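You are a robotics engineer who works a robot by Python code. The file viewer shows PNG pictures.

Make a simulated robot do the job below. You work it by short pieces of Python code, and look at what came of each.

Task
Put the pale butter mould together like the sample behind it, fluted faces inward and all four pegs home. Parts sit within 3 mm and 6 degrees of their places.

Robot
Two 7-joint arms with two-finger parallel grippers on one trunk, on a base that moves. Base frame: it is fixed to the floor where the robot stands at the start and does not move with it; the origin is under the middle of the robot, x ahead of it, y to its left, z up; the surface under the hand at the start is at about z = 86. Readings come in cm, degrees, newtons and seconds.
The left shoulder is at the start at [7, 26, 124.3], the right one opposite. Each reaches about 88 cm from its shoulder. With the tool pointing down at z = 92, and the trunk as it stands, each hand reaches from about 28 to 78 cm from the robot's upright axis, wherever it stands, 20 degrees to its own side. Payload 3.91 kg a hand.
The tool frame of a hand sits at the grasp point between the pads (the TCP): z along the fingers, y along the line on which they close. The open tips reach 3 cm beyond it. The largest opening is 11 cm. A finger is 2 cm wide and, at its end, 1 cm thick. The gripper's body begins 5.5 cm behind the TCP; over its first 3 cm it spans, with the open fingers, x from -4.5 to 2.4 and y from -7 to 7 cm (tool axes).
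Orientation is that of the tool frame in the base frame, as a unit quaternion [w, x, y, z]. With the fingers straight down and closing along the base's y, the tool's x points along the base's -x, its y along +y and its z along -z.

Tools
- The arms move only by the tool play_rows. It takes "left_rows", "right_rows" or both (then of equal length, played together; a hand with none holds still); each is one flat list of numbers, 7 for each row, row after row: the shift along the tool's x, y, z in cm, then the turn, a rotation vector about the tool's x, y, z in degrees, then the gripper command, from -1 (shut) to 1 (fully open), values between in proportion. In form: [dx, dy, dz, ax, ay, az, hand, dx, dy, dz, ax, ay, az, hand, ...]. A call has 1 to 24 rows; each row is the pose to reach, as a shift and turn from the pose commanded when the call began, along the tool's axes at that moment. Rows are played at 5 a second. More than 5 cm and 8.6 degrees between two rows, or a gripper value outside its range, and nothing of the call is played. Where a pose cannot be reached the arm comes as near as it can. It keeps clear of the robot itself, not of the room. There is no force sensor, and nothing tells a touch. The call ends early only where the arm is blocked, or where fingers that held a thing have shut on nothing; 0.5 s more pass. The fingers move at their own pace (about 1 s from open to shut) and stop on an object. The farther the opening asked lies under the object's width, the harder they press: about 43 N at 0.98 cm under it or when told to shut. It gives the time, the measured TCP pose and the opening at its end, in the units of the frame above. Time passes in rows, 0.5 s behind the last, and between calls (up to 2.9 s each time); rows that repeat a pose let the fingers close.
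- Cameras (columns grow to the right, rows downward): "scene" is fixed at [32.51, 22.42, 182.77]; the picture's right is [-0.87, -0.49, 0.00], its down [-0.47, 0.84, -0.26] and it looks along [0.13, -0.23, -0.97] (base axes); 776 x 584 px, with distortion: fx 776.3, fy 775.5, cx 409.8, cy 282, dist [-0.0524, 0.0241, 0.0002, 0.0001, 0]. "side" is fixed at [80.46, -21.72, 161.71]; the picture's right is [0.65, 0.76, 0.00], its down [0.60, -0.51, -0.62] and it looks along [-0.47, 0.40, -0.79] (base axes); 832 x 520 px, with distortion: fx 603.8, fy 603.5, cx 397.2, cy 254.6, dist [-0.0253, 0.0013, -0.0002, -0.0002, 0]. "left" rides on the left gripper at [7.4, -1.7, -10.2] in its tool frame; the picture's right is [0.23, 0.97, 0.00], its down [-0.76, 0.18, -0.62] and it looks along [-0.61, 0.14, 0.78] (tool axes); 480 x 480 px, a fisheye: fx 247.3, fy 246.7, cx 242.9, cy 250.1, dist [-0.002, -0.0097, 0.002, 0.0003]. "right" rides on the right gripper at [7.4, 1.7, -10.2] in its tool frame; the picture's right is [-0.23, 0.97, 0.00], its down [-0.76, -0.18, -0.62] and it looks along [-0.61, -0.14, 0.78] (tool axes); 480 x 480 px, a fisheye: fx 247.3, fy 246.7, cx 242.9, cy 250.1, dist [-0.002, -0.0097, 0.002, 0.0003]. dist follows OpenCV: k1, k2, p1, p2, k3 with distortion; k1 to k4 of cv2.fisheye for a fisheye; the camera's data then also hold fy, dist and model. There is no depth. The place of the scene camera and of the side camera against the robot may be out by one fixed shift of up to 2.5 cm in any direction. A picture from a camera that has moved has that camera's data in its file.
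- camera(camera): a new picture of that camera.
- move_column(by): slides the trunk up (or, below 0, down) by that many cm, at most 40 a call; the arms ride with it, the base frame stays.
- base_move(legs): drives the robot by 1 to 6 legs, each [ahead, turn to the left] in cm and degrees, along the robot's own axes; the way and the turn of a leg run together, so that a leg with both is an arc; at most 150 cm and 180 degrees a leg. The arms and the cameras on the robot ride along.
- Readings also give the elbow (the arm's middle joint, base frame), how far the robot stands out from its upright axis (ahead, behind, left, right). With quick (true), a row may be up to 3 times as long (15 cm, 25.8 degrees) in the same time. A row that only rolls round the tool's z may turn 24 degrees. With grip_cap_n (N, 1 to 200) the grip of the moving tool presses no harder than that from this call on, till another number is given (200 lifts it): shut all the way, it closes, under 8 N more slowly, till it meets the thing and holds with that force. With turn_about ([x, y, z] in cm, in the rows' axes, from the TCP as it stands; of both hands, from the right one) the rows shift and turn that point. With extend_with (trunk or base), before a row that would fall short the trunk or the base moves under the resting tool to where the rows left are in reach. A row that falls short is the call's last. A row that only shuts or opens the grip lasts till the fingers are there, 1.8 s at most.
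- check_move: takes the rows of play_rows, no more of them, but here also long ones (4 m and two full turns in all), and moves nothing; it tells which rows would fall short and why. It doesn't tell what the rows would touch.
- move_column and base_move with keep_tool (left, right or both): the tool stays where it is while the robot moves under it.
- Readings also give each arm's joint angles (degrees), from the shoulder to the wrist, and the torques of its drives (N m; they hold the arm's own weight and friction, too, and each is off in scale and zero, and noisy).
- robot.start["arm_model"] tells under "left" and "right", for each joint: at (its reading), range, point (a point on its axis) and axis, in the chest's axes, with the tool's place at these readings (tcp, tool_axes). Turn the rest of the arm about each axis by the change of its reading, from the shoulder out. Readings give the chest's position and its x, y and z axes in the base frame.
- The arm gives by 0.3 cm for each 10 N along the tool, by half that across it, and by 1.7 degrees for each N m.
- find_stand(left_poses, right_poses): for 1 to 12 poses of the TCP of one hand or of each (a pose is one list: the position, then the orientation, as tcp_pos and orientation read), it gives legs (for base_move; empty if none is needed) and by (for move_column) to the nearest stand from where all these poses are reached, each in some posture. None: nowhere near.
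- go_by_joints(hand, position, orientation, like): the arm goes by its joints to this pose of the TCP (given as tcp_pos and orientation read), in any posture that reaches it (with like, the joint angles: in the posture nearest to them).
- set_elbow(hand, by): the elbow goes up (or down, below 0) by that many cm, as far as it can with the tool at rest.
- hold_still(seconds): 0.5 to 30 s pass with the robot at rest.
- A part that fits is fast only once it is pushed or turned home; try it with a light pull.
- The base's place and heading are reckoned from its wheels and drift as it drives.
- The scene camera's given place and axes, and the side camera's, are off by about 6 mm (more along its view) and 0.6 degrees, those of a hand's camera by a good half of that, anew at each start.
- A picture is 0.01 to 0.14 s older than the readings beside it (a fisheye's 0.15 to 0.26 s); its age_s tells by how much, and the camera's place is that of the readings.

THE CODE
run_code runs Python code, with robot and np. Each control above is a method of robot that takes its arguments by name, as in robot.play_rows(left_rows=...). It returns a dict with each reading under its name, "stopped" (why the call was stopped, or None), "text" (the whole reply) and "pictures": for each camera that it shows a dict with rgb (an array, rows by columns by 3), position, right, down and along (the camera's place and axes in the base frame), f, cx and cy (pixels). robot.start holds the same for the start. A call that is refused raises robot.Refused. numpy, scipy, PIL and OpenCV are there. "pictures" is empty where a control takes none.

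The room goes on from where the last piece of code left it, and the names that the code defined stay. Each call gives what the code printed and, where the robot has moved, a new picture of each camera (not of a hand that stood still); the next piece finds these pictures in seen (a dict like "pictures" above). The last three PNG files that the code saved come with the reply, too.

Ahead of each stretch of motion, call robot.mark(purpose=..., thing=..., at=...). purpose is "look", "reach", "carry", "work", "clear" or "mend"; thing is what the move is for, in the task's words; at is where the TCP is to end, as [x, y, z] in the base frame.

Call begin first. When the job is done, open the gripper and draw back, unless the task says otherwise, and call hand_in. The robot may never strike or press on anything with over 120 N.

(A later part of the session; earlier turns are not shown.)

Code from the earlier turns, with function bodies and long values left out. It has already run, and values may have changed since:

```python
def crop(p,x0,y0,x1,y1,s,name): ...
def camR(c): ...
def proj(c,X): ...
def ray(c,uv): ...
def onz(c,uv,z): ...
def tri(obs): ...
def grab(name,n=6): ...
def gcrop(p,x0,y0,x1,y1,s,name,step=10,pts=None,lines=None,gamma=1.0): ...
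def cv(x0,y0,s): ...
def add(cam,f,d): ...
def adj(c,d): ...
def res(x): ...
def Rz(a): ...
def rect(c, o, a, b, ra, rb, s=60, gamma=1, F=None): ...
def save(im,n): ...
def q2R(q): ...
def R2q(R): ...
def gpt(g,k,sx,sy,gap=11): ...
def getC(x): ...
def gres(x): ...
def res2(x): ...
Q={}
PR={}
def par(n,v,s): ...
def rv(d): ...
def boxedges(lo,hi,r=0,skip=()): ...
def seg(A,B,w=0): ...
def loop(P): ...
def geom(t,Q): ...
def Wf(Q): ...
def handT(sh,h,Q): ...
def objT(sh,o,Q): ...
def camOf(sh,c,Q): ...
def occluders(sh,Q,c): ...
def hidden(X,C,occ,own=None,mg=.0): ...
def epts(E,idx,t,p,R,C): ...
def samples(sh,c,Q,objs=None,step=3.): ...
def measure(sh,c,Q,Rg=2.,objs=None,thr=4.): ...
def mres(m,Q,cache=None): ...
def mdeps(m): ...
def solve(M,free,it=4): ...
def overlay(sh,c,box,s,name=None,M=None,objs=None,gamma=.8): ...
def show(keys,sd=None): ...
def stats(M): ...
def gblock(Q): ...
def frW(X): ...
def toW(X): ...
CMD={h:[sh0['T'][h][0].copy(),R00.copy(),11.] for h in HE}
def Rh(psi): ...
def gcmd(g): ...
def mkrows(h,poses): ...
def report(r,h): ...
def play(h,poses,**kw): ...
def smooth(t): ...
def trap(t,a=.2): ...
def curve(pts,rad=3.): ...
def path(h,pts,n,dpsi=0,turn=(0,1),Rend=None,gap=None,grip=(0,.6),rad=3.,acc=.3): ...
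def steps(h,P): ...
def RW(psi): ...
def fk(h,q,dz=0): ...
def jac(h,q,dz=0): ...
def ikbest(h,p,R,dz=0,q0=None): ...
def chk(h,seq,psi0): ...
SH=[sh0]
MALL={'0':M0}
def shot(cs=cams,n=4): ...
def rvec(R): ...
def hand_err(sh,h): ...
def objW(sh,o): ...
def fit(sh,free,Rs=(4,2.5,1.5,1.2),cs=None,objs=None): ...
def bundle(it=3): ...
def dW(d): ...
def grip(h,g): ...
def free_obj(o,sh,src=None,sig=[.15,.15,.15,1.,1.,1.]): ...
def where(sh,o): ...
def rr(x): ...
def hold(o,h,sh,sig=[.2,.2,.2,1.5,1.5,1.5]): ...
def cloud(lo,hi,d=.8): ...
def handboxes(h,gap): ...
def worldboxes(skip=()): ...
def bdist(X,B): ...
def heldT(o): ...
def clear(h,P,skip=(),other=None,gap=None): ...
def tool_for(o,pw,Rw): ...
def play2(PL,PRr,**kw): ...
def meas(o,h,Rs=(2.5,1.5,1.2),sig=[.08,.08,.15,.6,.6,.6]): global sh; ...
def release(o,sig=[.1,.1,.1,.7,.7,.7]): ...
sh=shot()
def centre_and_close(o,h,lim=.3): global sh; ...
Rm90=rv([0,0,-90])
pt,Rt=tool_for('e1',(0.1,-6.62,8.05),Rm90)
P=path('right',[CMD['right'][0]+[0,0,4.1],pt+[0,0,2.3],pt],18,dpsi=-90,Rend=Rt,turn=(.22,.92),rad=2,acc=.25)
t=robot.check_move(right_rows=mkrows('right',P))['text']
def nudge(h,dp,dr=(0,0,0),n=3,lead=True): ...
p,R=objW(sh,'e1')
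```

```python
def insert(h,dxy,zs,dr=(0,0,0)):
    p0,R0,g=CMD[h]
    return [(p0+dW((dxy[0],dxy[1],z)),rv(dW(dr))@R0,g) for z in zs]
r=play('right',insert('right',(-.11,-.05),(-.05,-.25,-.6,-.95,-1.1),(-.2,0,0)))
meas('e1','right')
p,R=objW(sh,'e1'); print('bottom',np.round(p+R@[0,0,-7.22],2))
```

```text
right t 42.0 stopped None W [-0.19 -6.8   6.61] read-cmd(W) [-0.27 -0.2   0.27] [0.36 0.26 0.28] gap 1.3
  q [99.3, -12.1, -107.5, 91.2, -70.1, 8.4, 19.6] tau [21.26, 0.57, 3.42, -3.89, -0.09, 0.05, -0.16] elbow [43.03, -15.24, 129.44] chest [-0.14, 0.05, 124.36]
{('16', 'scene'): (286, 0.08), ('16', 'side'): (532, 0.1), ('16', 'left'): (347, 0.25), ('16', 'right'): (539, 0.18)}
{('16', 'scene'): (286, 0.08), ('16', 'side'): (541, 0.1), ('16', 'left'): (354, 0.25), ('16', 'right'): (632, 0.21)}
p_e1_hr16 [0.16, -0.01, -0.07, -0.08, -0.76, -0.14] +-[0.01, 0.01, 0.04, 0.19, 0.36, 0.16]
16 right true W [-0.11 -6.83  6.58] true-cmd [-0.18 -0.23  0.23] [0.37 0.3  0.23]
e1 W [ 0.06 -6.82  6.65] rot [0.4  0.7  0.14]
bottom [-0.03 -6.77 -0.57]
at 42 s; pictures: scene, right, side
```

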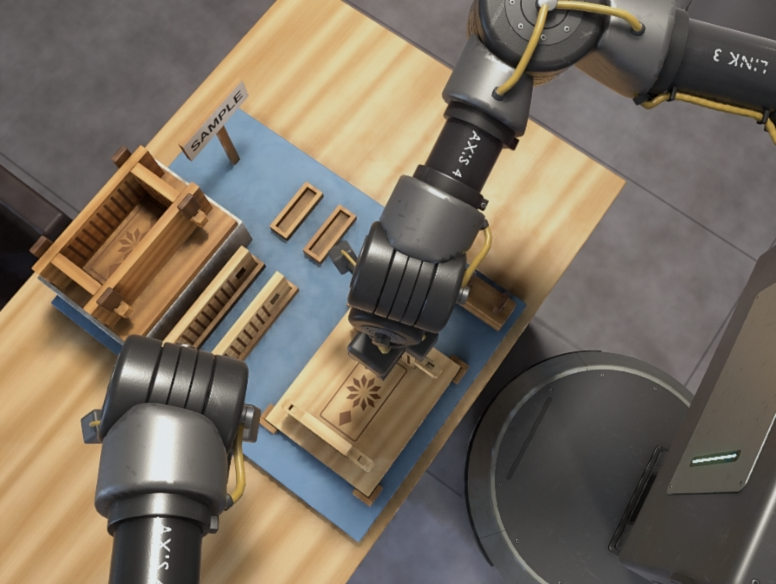

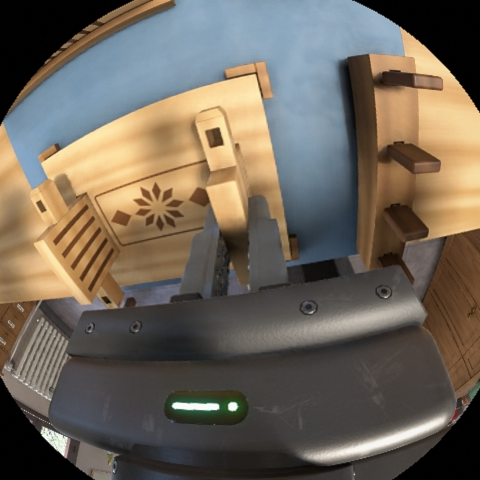

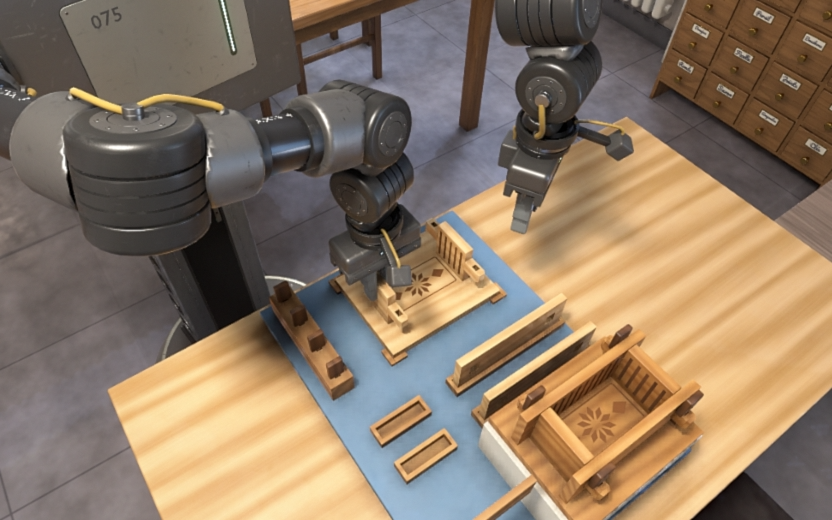

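```python
park=frW((-8,-34,20))
robot.mark(purpose='clear',thing='end piece in the right groove',at=park.tolist())
r=play('right',[(CMD['right'][0]+dW((0,.08,.1)),CMD['right'][1],3.4)]); ne1=release('e1')
PRr=path('right',[CMD['right'][0]+[0,0,8.5],park],18,dpsi=-15,turn=(.4,1),rad=3.5)
PL=path('left',[frW((16.0,4,15.5)),frW((16.0,4,11))],18,dpsi=-120,Rend=RW(-270),turn=(0,1),gap=3.2,grip=(-1,0),rad=4)
PL=[(a,b,3.4) for a,b,c in PL]
steps('left',PL);steps('right',PRr); clear('left',PL,other=PRr); clear('right',PRr,other=PL)
t=robot.check_move(right_rows=mkrows('right',PRr),left_rows=mkrows('left',PL))['text']; print(t)
if 'every row' in t:
    robot.mark(purpose='reach',thing='first long side of the pale butter mould',at=frW((16,4,5.5)).tolist())
    r=play2(PL,PRr)
    sh=shot(); sd=fit(sh,list(sh['hp'].values())+[ne1]); hand_err(sh,'right');hand_err(sh,'left'); where(sh,'e2'); where(sh,'e1'); where(sh,'s1')
```

```text
right t 42.7 stopped None W [-0.16 -6.78  6.34] read-cmd(W) [-0.24 -0.26 -0.1 ] [0.26 0.14 0.28] gap 3.41
  q [99.1, -12.1, -107.6, 91.2, -70.1, 8.2, 19.7] tau [25.7, 1.38, 5.12, -4.43, -0.13, -0.08, -0.01] elbow [43.18, -15.08, 129.02] chest [-0.05, -0.0, 124.25]
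max step 1.24 7.58
max step 2.9 1.58
left 1:5.6 w2/other.w2 | 2:5.6 w2/other.w2 | 3:5.7 w2/other.w2 | 4:5.7 w2/other.w2 | 5:6.0 w2/other.w2 | 6:7.5 w2/other.w2 | 7:8.3 f-/s1.0 | 8:7.8 f-/s1.0 | 9:7.5 f-/s1.0 | 10:7.3 f-/s1.0 | 11:7.0 f-/s1.0 | 12:6.4 f-/s1.0 | 13:5.4 f-/s1.0 | 14:4.4 f-/s1.0 | 15:3.6 f-/s1.0 | 16:3.1 f-/s1.0 | 17:2.8 f-/s1.0 | 18:2.7 f-/s1.0
right 1:0.7 f+/e1.0 | 2:0.7 f+/e1.0 | 3:0.7 f+/e1.0 | 4:1.3 f+/e1.0 | 5:3.6 f+/e1.0 | 6:5.5 f-/e1.0 | 7:6.2 f-/e1.0 | 8:7.6 f-/e1.0 | 9:8.2 f+/k3.0 | 10:8.7 f-/k3.0 | 11:9.3 f-/k3.0 | 12:10.3 f-/k4.0 | 13:11.8 f-/k4.0 | 14:13.4 f-/k4.0 | 15:14.7 f-/k4.0 | 16:15.8 f-/k4.0 | 17:16.4 f-/k4.0 | 18:16.6 f-/k4.0
right hand would fall short: row 16, 17, 18 (row 16: joint 3, 4 at its end (1 is at the shoulder); short by 1.0 cm and 1.0 degrees; the last pose is in reach with the trunk moved by -10.0 cm; with extend_with the robot looks for a place from which the rows are in reach)
at 43 s; pictures: scene, right, side
```

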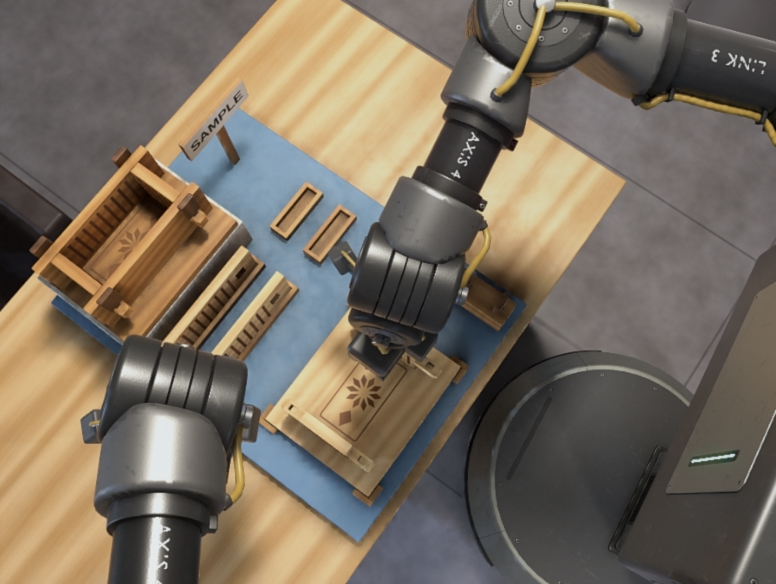

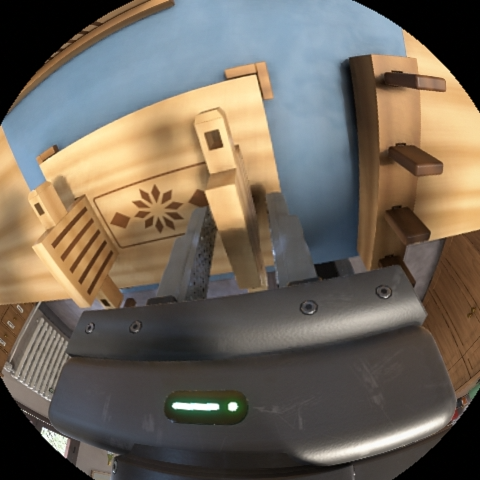

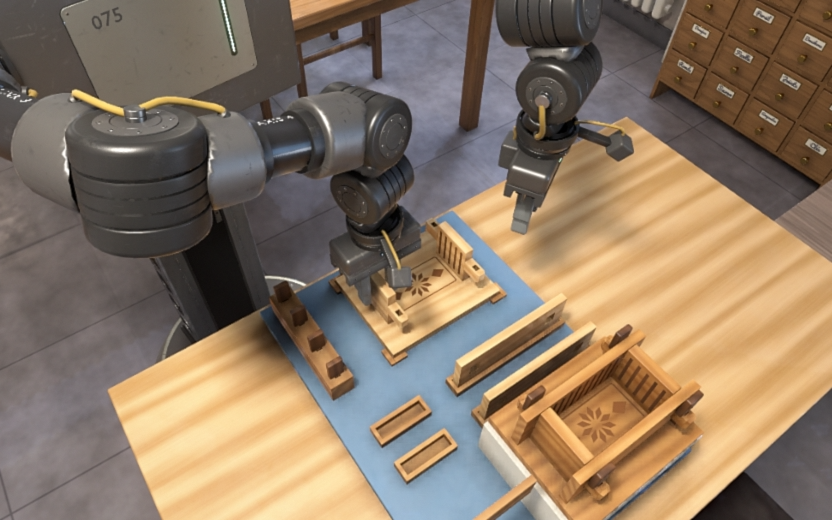

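```python
park=frW((-3,-34,20))
PRr=path('right',[CMD['right'][0]+[0,0,8.5],park],18,dpsi=-10,turn=(.4,1),rad=3.0)
steps('right',PRr); clear('right',PRr,other=PL)
t=robot.check_move(right_rows=mkrows('right',PRr),left_rows=mkrows('left',PL))['text']; print(t)
if 'every row' in t:
    robot.mark(purpose='reach',thing='first long side of the pale butter mould',at=frW((16,4,5.5)).tolist())
    r=play2(PL,PRr)
    sh=shot(); sd=fit(sh,list(sh['hp'].values())+[ne1]); hand_err(sh,'right');hand_err(sh,'left'); where(sh,'e2'); where(sh,'e1'); where(sh,'s1')
```

```text
max step 2.83 1.05
right 1:0.7 f+/e1.0 | 2:0.7 f+/e1.0 | 3:0.7 f+/e1.0 | 4:1.2 f+/e1.0 | 5:3.4 f+/e1.0 | 6:5.4 f-/e1.0 | 7:6.2 f-/e1.0 | 8:7.5 f-/e1.0 | 9:8.2 f+/k3.0 | 10:8.7 f-/k3.0 | 11:9.2 f-/k3.0 | 12:10.2 f-/k3.0 | 13:11.7 f-/k3.0 | 14:13.4 f-/k3.0 | 15:14.8 f-/k3.0 | 16:15.8 f-/k3.0 | 17:16.5 f-/k3.0 | 18:16.7 f-/k3.0
every row is in reach
left t 46.8 stopped None W [16.04  4.04 10.79] read-cmd(W) [ 0.04  0.04 -0.21] [ 0.16  0.01 -0.09] gap 3.39
  q [108.8, 11.7, -126.1, 79.2, -61.6, 23.8, -118.8] tau [21.97, 1.3, 8.08, -4.45, -0.12, 0.04, -0.19] elbow [42.81, 31.21, 134.56] chest [-0.05, -0.05, 124.28]
right t 46.8 stopped None W [ -3.28 -34.22  19.97] read-cmd(W) [-0.28 -0.22 -0.03] [ 0.17 -0.33  0.03] gap 3.41
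  q [122.3, 30.3, -106.1, 139.3, -69.6, 18.1, 34.8] tau [20.39, -4.43, 3.95, -6.47, -0.18, 0.02, -0.1] elbow [36.19, -42.63, 142.02] chest [-0.05, -0.05, 124.28]
{('17', 'scene'): (507, 0.11), ('17', 'side'): (574, 0.12), ('17', 'left'): (461, 0.27), ('17', 'right'): (363, 0.15)}
17 right true W [ -3.14 -34.22  19.96] true-cmd [-0.14 -0.22 -0.04] [ 0.12 -0.2   0.05]
17 left true W [16.07  4.04 10.83] true-cmd [ 0.07  0.04 -0.17] [ 0.17 -0.01 -0.21]
e2 W [-0.06  6.67  6.57] rot [-0.06  0.11  0.1 ]
e1 W [ 0.01 -6.76  6.56] rot [ 0.21  0.02 -0.03]
s1 W [16.01  4.    5.51] rot [0.   0.   0.06]
at 47 s; pictures: scene, right, left, side
```

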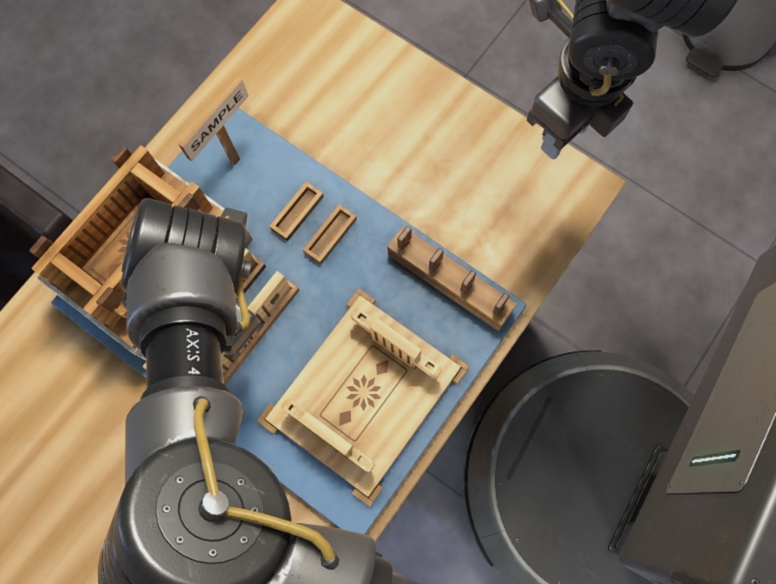

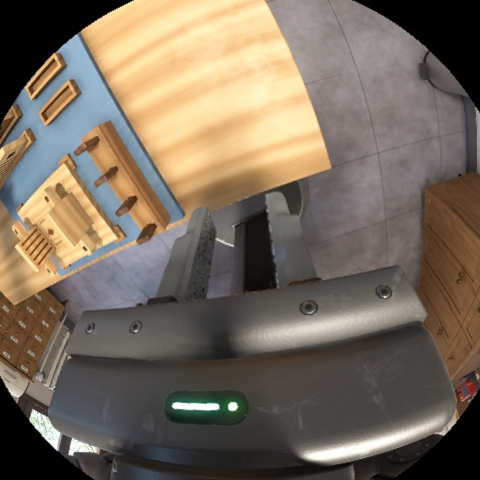

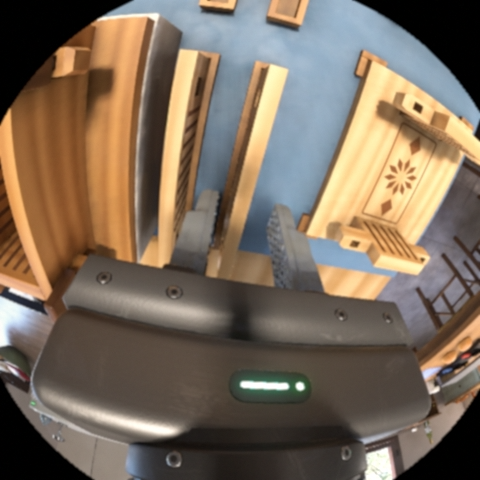

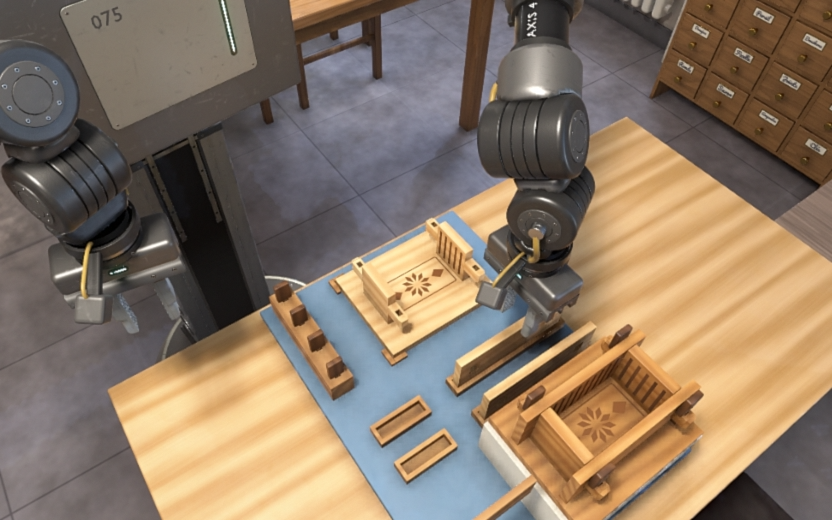

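```python
r=play('left',path('left',[CMD['left'][0]+dW((-.04,-.03,-5.3))],5))
r=centre_and_close('s1','left')
meas('s1','left',(4,2.5,1.5,1.2),[.2,.2,.2,1.5,1.5,1.5])
overlay(sh,'left',(0,0,480,330),3,'a.png',MALL[sh['name']])
```

```text
left t 48.2 stopped None W [15.96  3.89  5.43] read-cmd(W) [ 0.   -0.08 -0.27] [ 0.16  0.01 -0.09] gap 3.39
  q [103.1, 11.2, -127.4, 77.4, -58.5, 19.7, -118.8] tau [21.5, 1.12, 8.95, -4.64, 0.03, -0.02, -0.07] elbow [43.87, 31.1, 131.05] chest [-0.02, -0.03, 124.28]
{('18', 'scene'): (493, 0.12), ('18', 'side'): (529, 0.12), ('18', 'left'): (517, 0.21), ('18', 'right'): (364, 0.15)}
18 left true W [16.03  4.    5.62] true-cmd [ 0.07  0.03 -0.08] [ 0.17  0.04 -0.12]
part in tool [0.   0.02 0.11] [ 0.04  0.17 -0.18]
left t 49.0 stopped None W [15.97  3.89  5.42] read-cmd(W) [ 0.03 -0.08 -0.28] [ 0.16  0.01 -0.09] gap 1.1
  q [103.1, 11.2, -127.4, 77.3, -58.5, 19.8, -118.9] tau [21.27, 0.8, 8.62, -4.54, 0.04, 0.14, -0.1] elbow [44.21, 31.17, 131.08] chest [-0.03, -0.02, 124.28]
{('19', 'scene'): (494, 0.11), ('19', 'side'): (512, 0.12), ('19', 'left'): (470, 0.21), ('19', 'right'): (354, 0.15)}
{('19', 'scene'): (498, 0.11), ('19', 'side'): (534, 0.13), ('19', 'left'): (504, 0.21), ('19', 'right'): (367, 0.15)}
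p_s1_hl19 [0.02, 0.0, -0.07, 0.0, 0.32, 0.03] +-[0.01, 0.02, 0.06, 0.31, 0.36, 0.14]
19 left true W [16.05  4.03  5.44] true-cmd [ 0.1   0.06 -0.26] [ 0.16  0.05 -0.12]
s1 W [16.05  4.    5.52] rot [-0.16  0.05 -0.15]
at 49 s; pictures: scene, left, side, a.png
```

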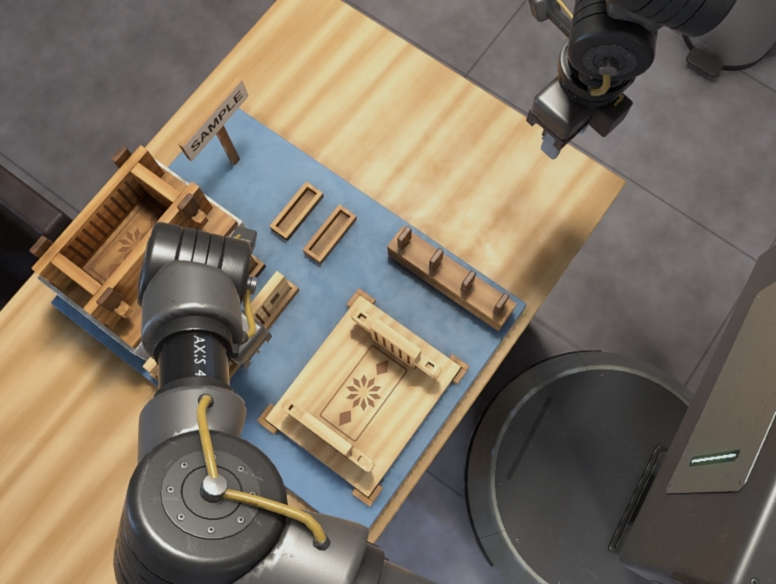

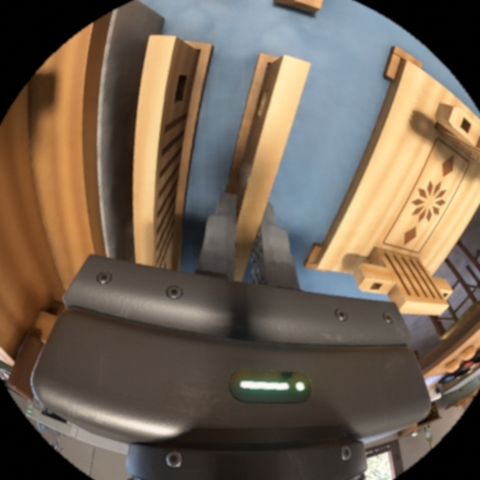

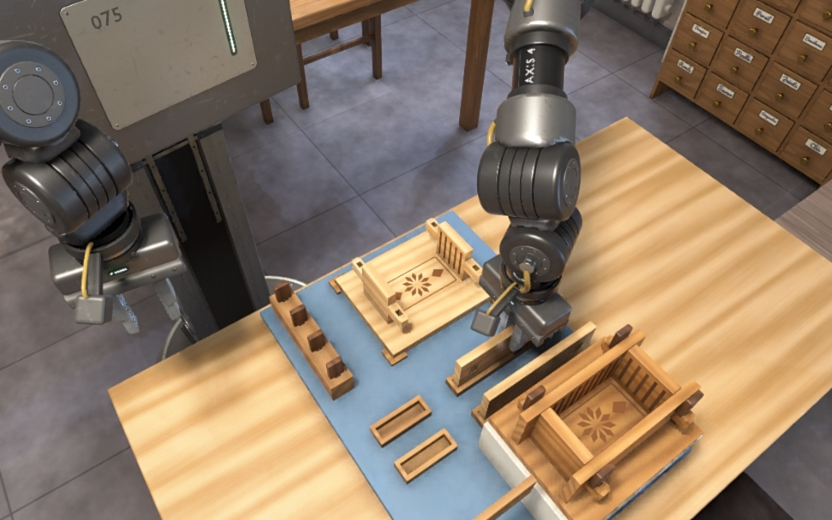

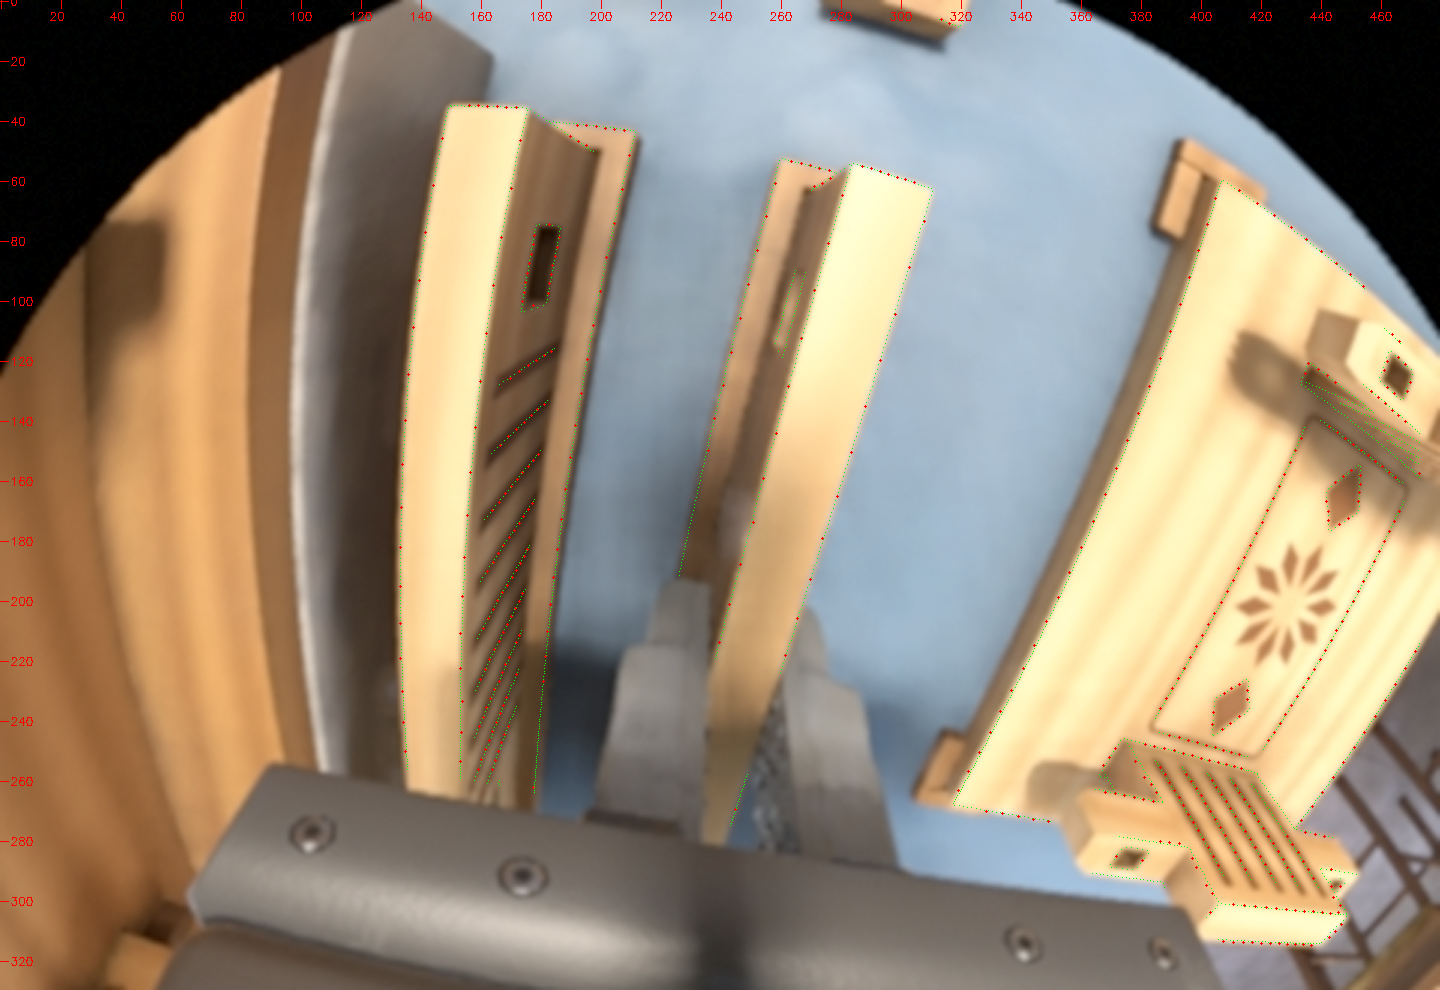

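```python
Q['d_side'][2]=6.55; PR['d_side'][0][2]=6.55
R180=rv([0,0,180])
pt,Rt=tool_for('s1',(-7.95,-.05,7.2),R180)
P=path('left',[CMD['left'][0]+dW((-.1,0,9.4)),frW((-8.4,0,15.1)),pt],36,dpsi=180,Rend=Rt,turn=(.19,.86),rad=2.2,acc=.12); steps('left',P); clear('left',P,gap=1.14,skip=['ts1'])
print(robot.check_move(left_rows=mkrows('left',P[:24]))['text'])
```

```text
max step 1.27 8.48
left 1:0.7 s1/table | 2:1.1 s1/table | 3:1.9 s1/table | 4:2.9 s1/table | 5:3.6 f-/s2.0 | 6:4.0 f-/s2.0 | 7:4.5 s1/s2.0 | 8:4.4 s1/s2.0 | 9:4.5 s1/s2.0 | 10:4.7 s1/s2.0 | 11:4.8 s1/s2.0 | 12:4.5 s1/e2.1 | 13:3.2 s1/e2.0 | 14:2.0 s1/e2.0 | 15:2.0 s1/e2.0 | 16:2.0 s1/e2.0 | 17:2.1 s1/e2.0 | 18:3.0 s1/e2.0 | 19:4.1 s1/e2.0 | 20:4.1 s1/e2.0 | 21:3.6 s1/e2.0 | 22:2.9 s1/e2.0 | 23:2.2 s1/e2.0 | 24:2.1 s1/e2.0 | 25:2.1 s1/e2.0 | 26:2.1 s1/e2.0 | 27:2.0 s1/e2.0 | 28:2.7 s1/e2.0 | 29:2.2 s1/e2.1 | 30:1.3 s1/e2.1 | 31:1.1 s1/e2.1 | 32:1.0 s1/e2.1 | 33:0.9 s1/e2.1 | 34:0.9 s1/e2.1 | 35:0.8 s1/plate.0 | 36:0.7 s1/plate.0
every row is in reach
at 49 s; pictures: scene, side
```

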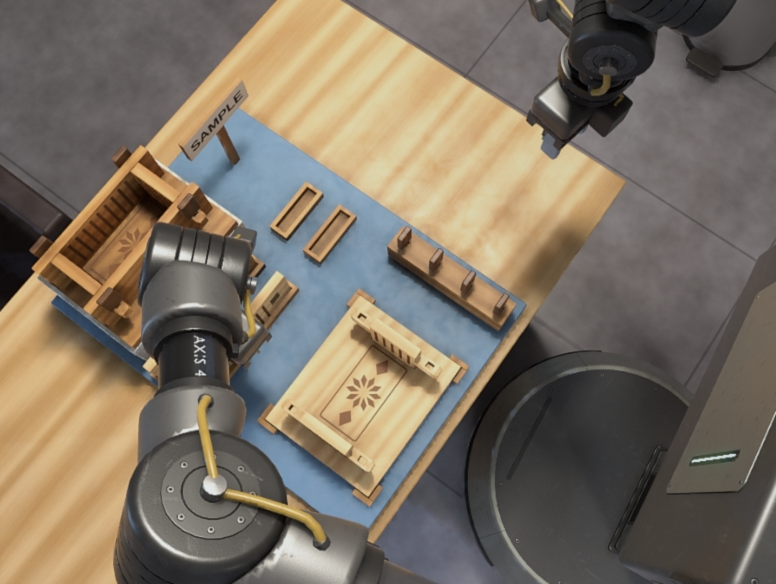

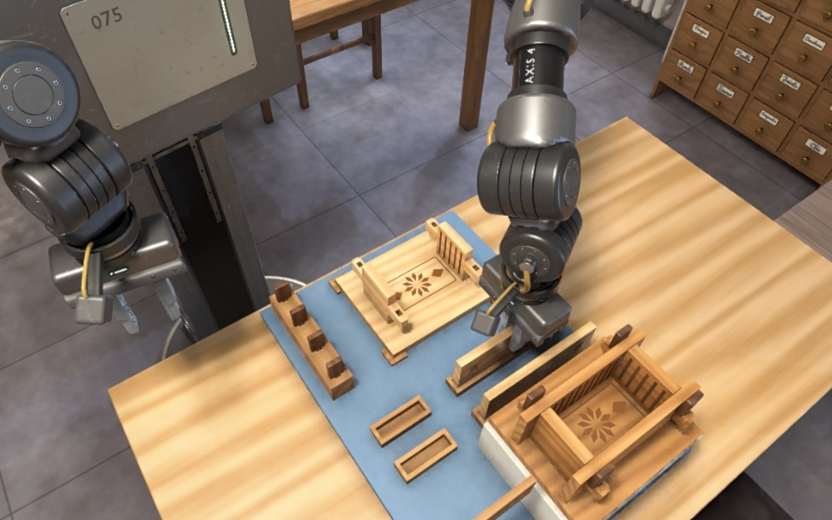

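```python
P=path('left',[CMD['left'][0]+dW((-.1,0,9.4)),frW((-8.4,0,15.1)),pt],40,dpsi=180,Rend=Rt,turn=(.14,.75),rad=2.2,acc=.1); steps('left',P); clear('left',P,gap=1.14,skip=['ts1'])
robot.mark(purpose='carry',thing='first long side onto the near tenons',at=tool_for('s1',(-3.9,-.05,6.6),R180)[0].tolist())
r=play('left',P[:20])
if not r['stopped']:
    t=robot.check_move(left_rows=mkrows('left',P[20:]))['text']; print(t)
    if 'every row' in t:
        r=play('left',P[20:])
        meas('s1','left')
        overlay(sh,'left',(100,0,480,330),3,'a.png',MALL[sh['name']]);overlay(sh,'side',(310,190,510,360),6,'b.png',MALL[sh['name']]);overlay(sh,'right',(0,150,150,320),6,'c.png',MALL[sh['name']])
```

```text
max step 1.12 8.38
left 1:0.7 s1/table | 2:1.1 s1/table | 3:1.8 s1/table | 4:2.8 s1/table | 5:3.5 f-/s2.0 | 6:3.8 f-/s2.0 | 7:4.0 s1/s2.0 | 8:3.2 s1/s2.0 | 9:2.6 s1/s2.0 | 10:2.9 s1/s2.0 | 11:3.3 s1/s2.0 | 12:3.4 s1/s2.0 | 13:3.0 s1/e2.0 | 14:2.0 s1/e2.0 | 15:2.0 s1/e2.0 | 16:2.0 s1/e2.0 | 17:2.6 s1/e2.0 | 18:3.7 s1/e2.0 | 19:4.1 s1/e2.0 | 20:4.1 s1/e2.0 | 21:3.8 s1/e2.0 | 22:3.2 s1/e2.0 | 23:2.4 s1/e2.0 | 24:2.1 s1/e2.0 | 25:2.1 s1/e2.0 | 26:2.1 s1/e2.0 | 27:2.1 s1/e2.0 | 28:2.0 s1/e2.0 | 29:2.5 s1/e2.0 | 30:3.4 s1/e2.0 | 31:3.7 s1/e2.1 | 32:3.0 s1/e2.1 | 33:2.0 s1/e2.1 | 34:1.2 s1/e2.1 | 35:1.1 s1/e2.1 | 36:1.0 s1/e2.1 | 37:0.9 s1/e2.1 | 38:0.9 s1/e2.1 | 39:0.8 s1/plate.0 | 40:0.7 s1/plate.0
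left t 53.4 stopped None W [ 4.41  2.18 15.16] read-cmd(W) [-0.04  0.07  0.06] [0.19 0.   0.06] gap 1.14
  q [114.0, 21.4, -114.1, 111.0, -68.2, 15.6, 10.2] tau [18.06, 0.85, 10.44, -3.38, -0.03, 0.07, -0.24] elbow [40.97, 37.47, 137.74] chest [0.02, -0.09, 124.29]
every row is in reach
left t 57.7 stopped None W [-7.79 -0.19  7.04] read-cmd(W) [ 0.16 -0.12 -0.09] [ 0.07  0.07 -0.28] gap 1.14
  q [101.8, 19.4, -111.3, 135.2, -69.6, -4.1, 106.4] tau [15.89, 1.76, 8.88, -1.84, 0.04, 0.13, -0.11] elbow [43.05, 35.79, 130.98] chest [0.1, 0.04, 124.31]
{('20', 'scene'): (369, 0.12), ('20', 'side'): (566, 0.11), ('20', 'left'): (313, 0.25), ('20', 'right'): (349, 0.15)}
{('20', 'scene'): (368, 0.12), ('20', 'side'): (652, 0.12), ('20', 'left'): (361, 0.26), ('20', 'right'): (384, 0.15)}
p_s1_hl20 [-0.02, 0.01, -0.13, 0.25, 0.18, -0.1] +-[0.01, 0.01, 0.03, 0.11, 0.15, 0.07]
20 left true W [-7.74 -0.09  6.97] true-cmd [ 0.21 -0.01 -0.16] [-0.05 -0.01 -0.32]
s1 W [-7.73 -0.11  7.1 ] rot [-0.19  0.24 -0.18]
at 58 s; pictures: scene, left, side, a.png, b.png, c.png
```

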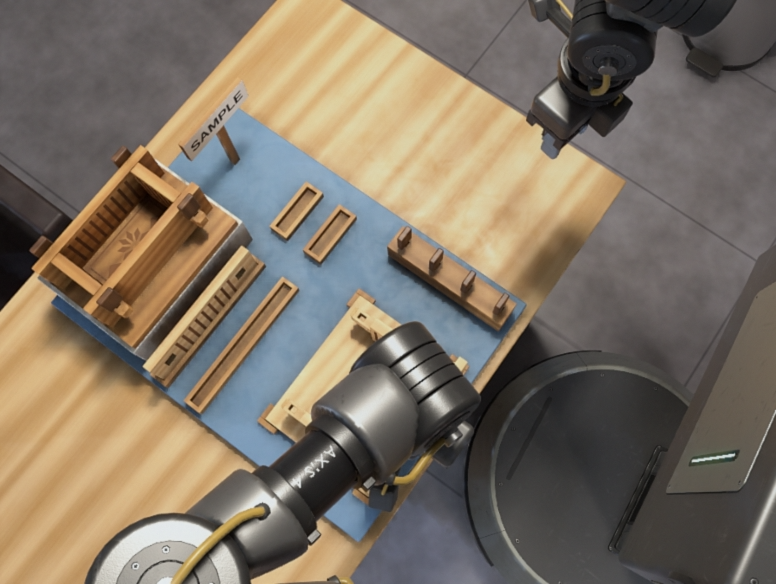

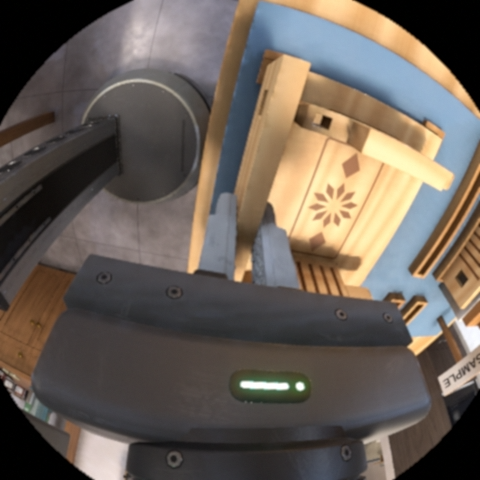

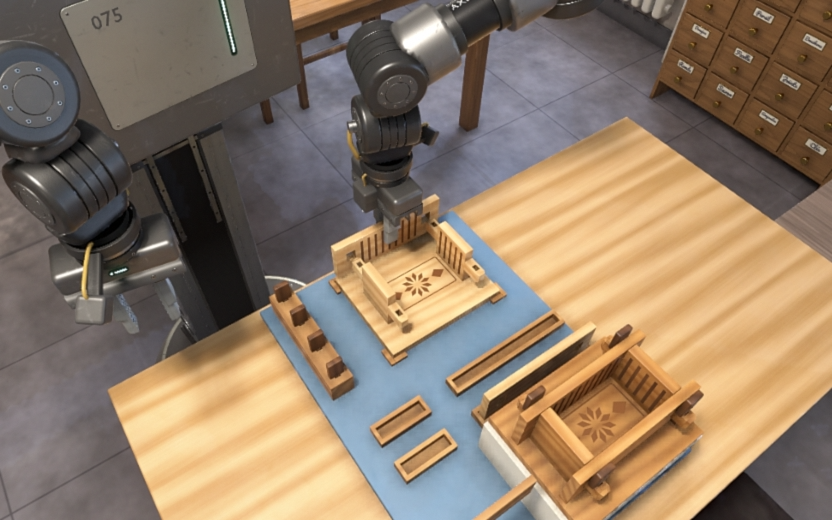

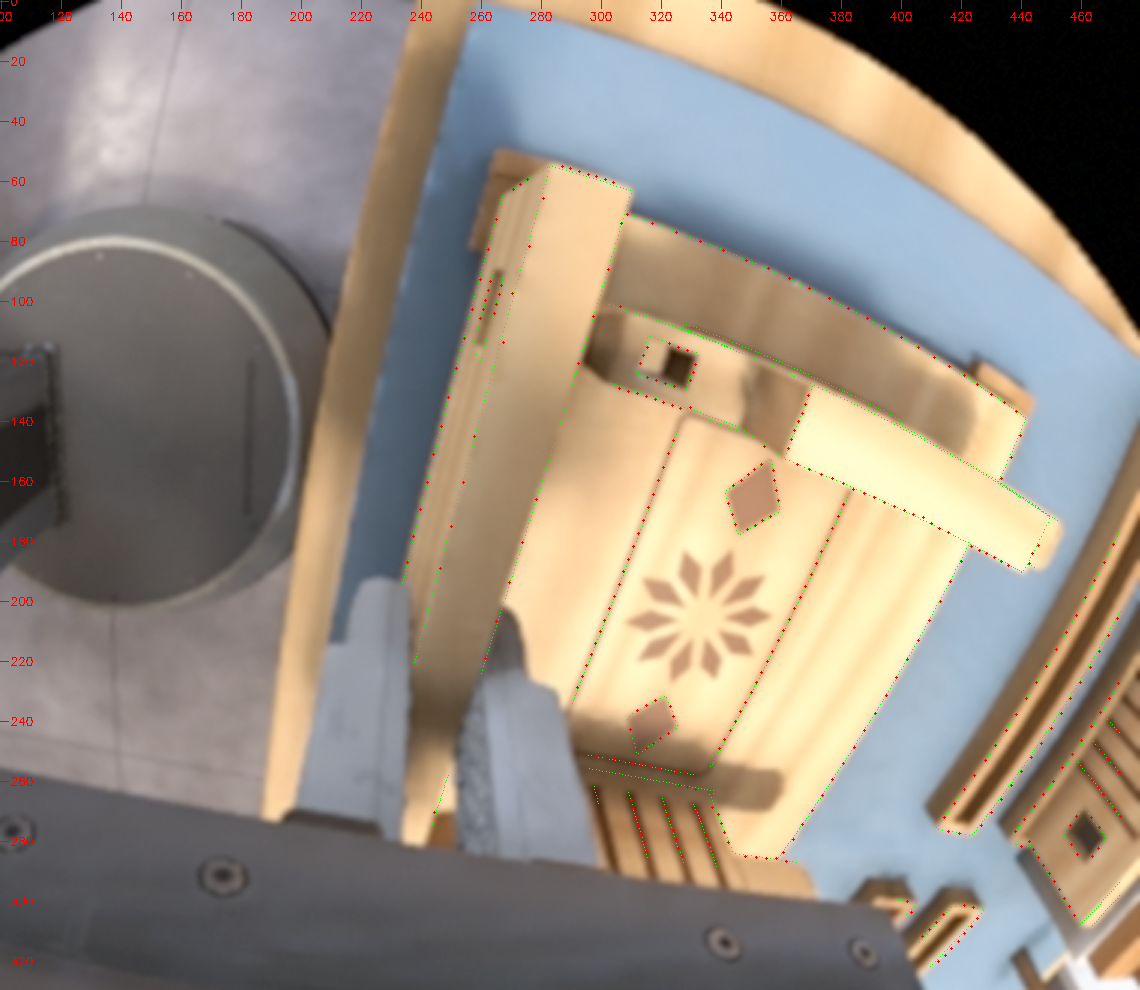

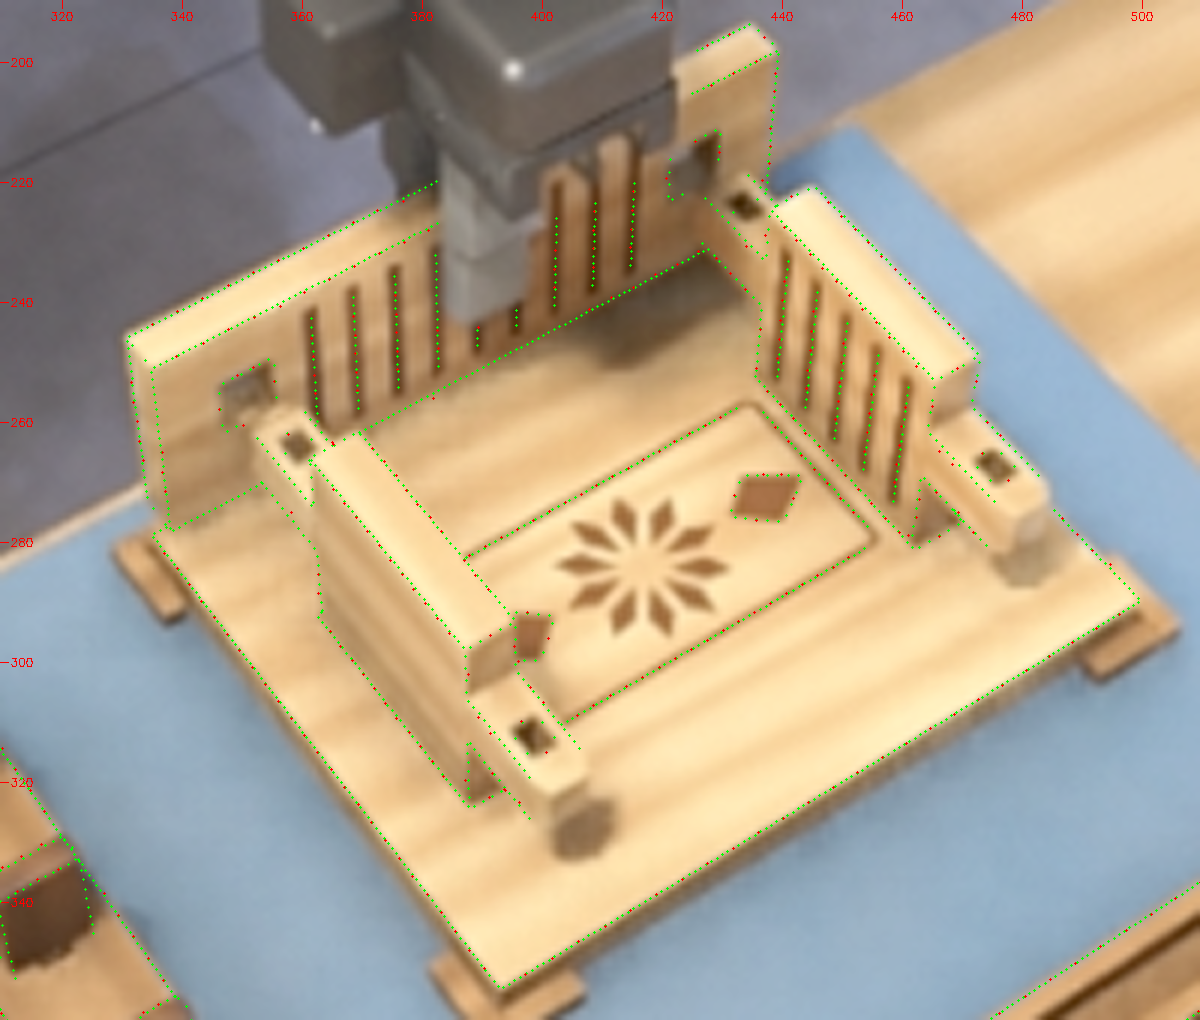

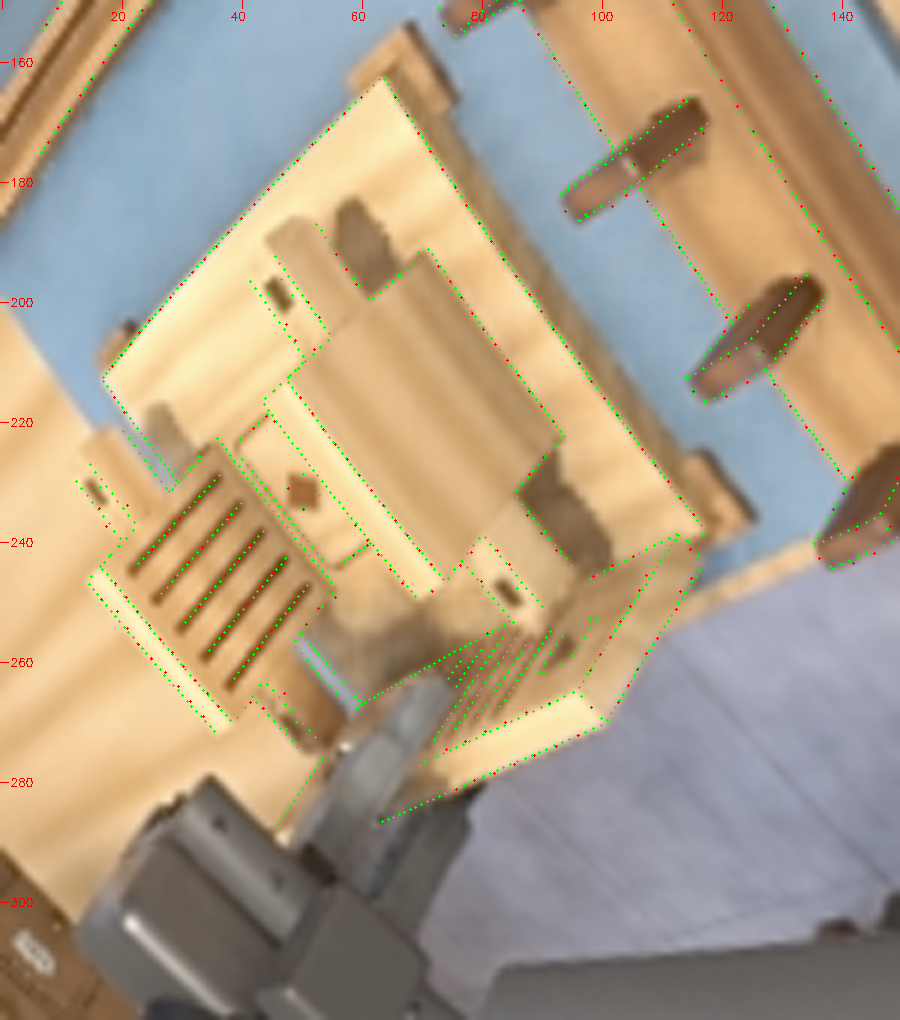

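```python
r=play('left',nudge('left',(.4,.07,-.5),(.15,-.15,.15),3,lead=False))
meas('s1','left',sig=[.04,.04,.05,.3,.3,.3])
sd=solve(MALL[sh['name']]+MALL[SH[-2]['name']],['d_side'],3); show(['d_side'],sd)
gcrop(sh['pics']['side'],320,190,470,310,8,'a.png')
```

```text
left t 58.6 stopped None W [-7.45 -0.11  6.61] read-cmd(W) [ 0.1  -0.1  -0.02] [-0.09  0.38  0.14] gap 1.14
  q [101.3, 19.5, -111.5, 134.1, -69.7, -4.4, 105.8] tau [15.41, 1.61, 8.62, -1.1, 0.01, -0.08, -0.22] elbow [42.97, 35.94, 130.35] chest [0.08, 0.02, 124.32]
{('21', 'scene'): (372, 0.13), ('21', 'side'): (565, 0.11), ('21', 'left'): (299, 0.27), ('21', 'right'): (350, 0.15)}
{('21', 'scene'): (372, 0.13), ('21', 'side'): (659, 0.12), ('21', 'left'): (352, 0.28), ('21', 'right'): (383, 0.16)}
p_s1_hl21 [0.02, 0.01, -0.05, 0.28, 0.27, -0.03] +-[0.01, 0.01, 0.03, 0.1, 0.14, 0.07]
21 left true W [-7.5  -0.06  6.57] true-cmd [ 0.05 -0.06 -0.05] [-0.21  0.14 -0.03]
s1 W [-7.49 -0.04  6.63] rot [-0.11  0.28  0.18]
d_side [0.56, 9.2, 6.54, 1.87, 3.79, 6.7, 0.77, 1.2] +-[0.0, 0.01, 0.02, 0.02, 0.03, 0.01, 0.01, 0.0]
at 59 s; pictures: scene, left, side, a.png
```

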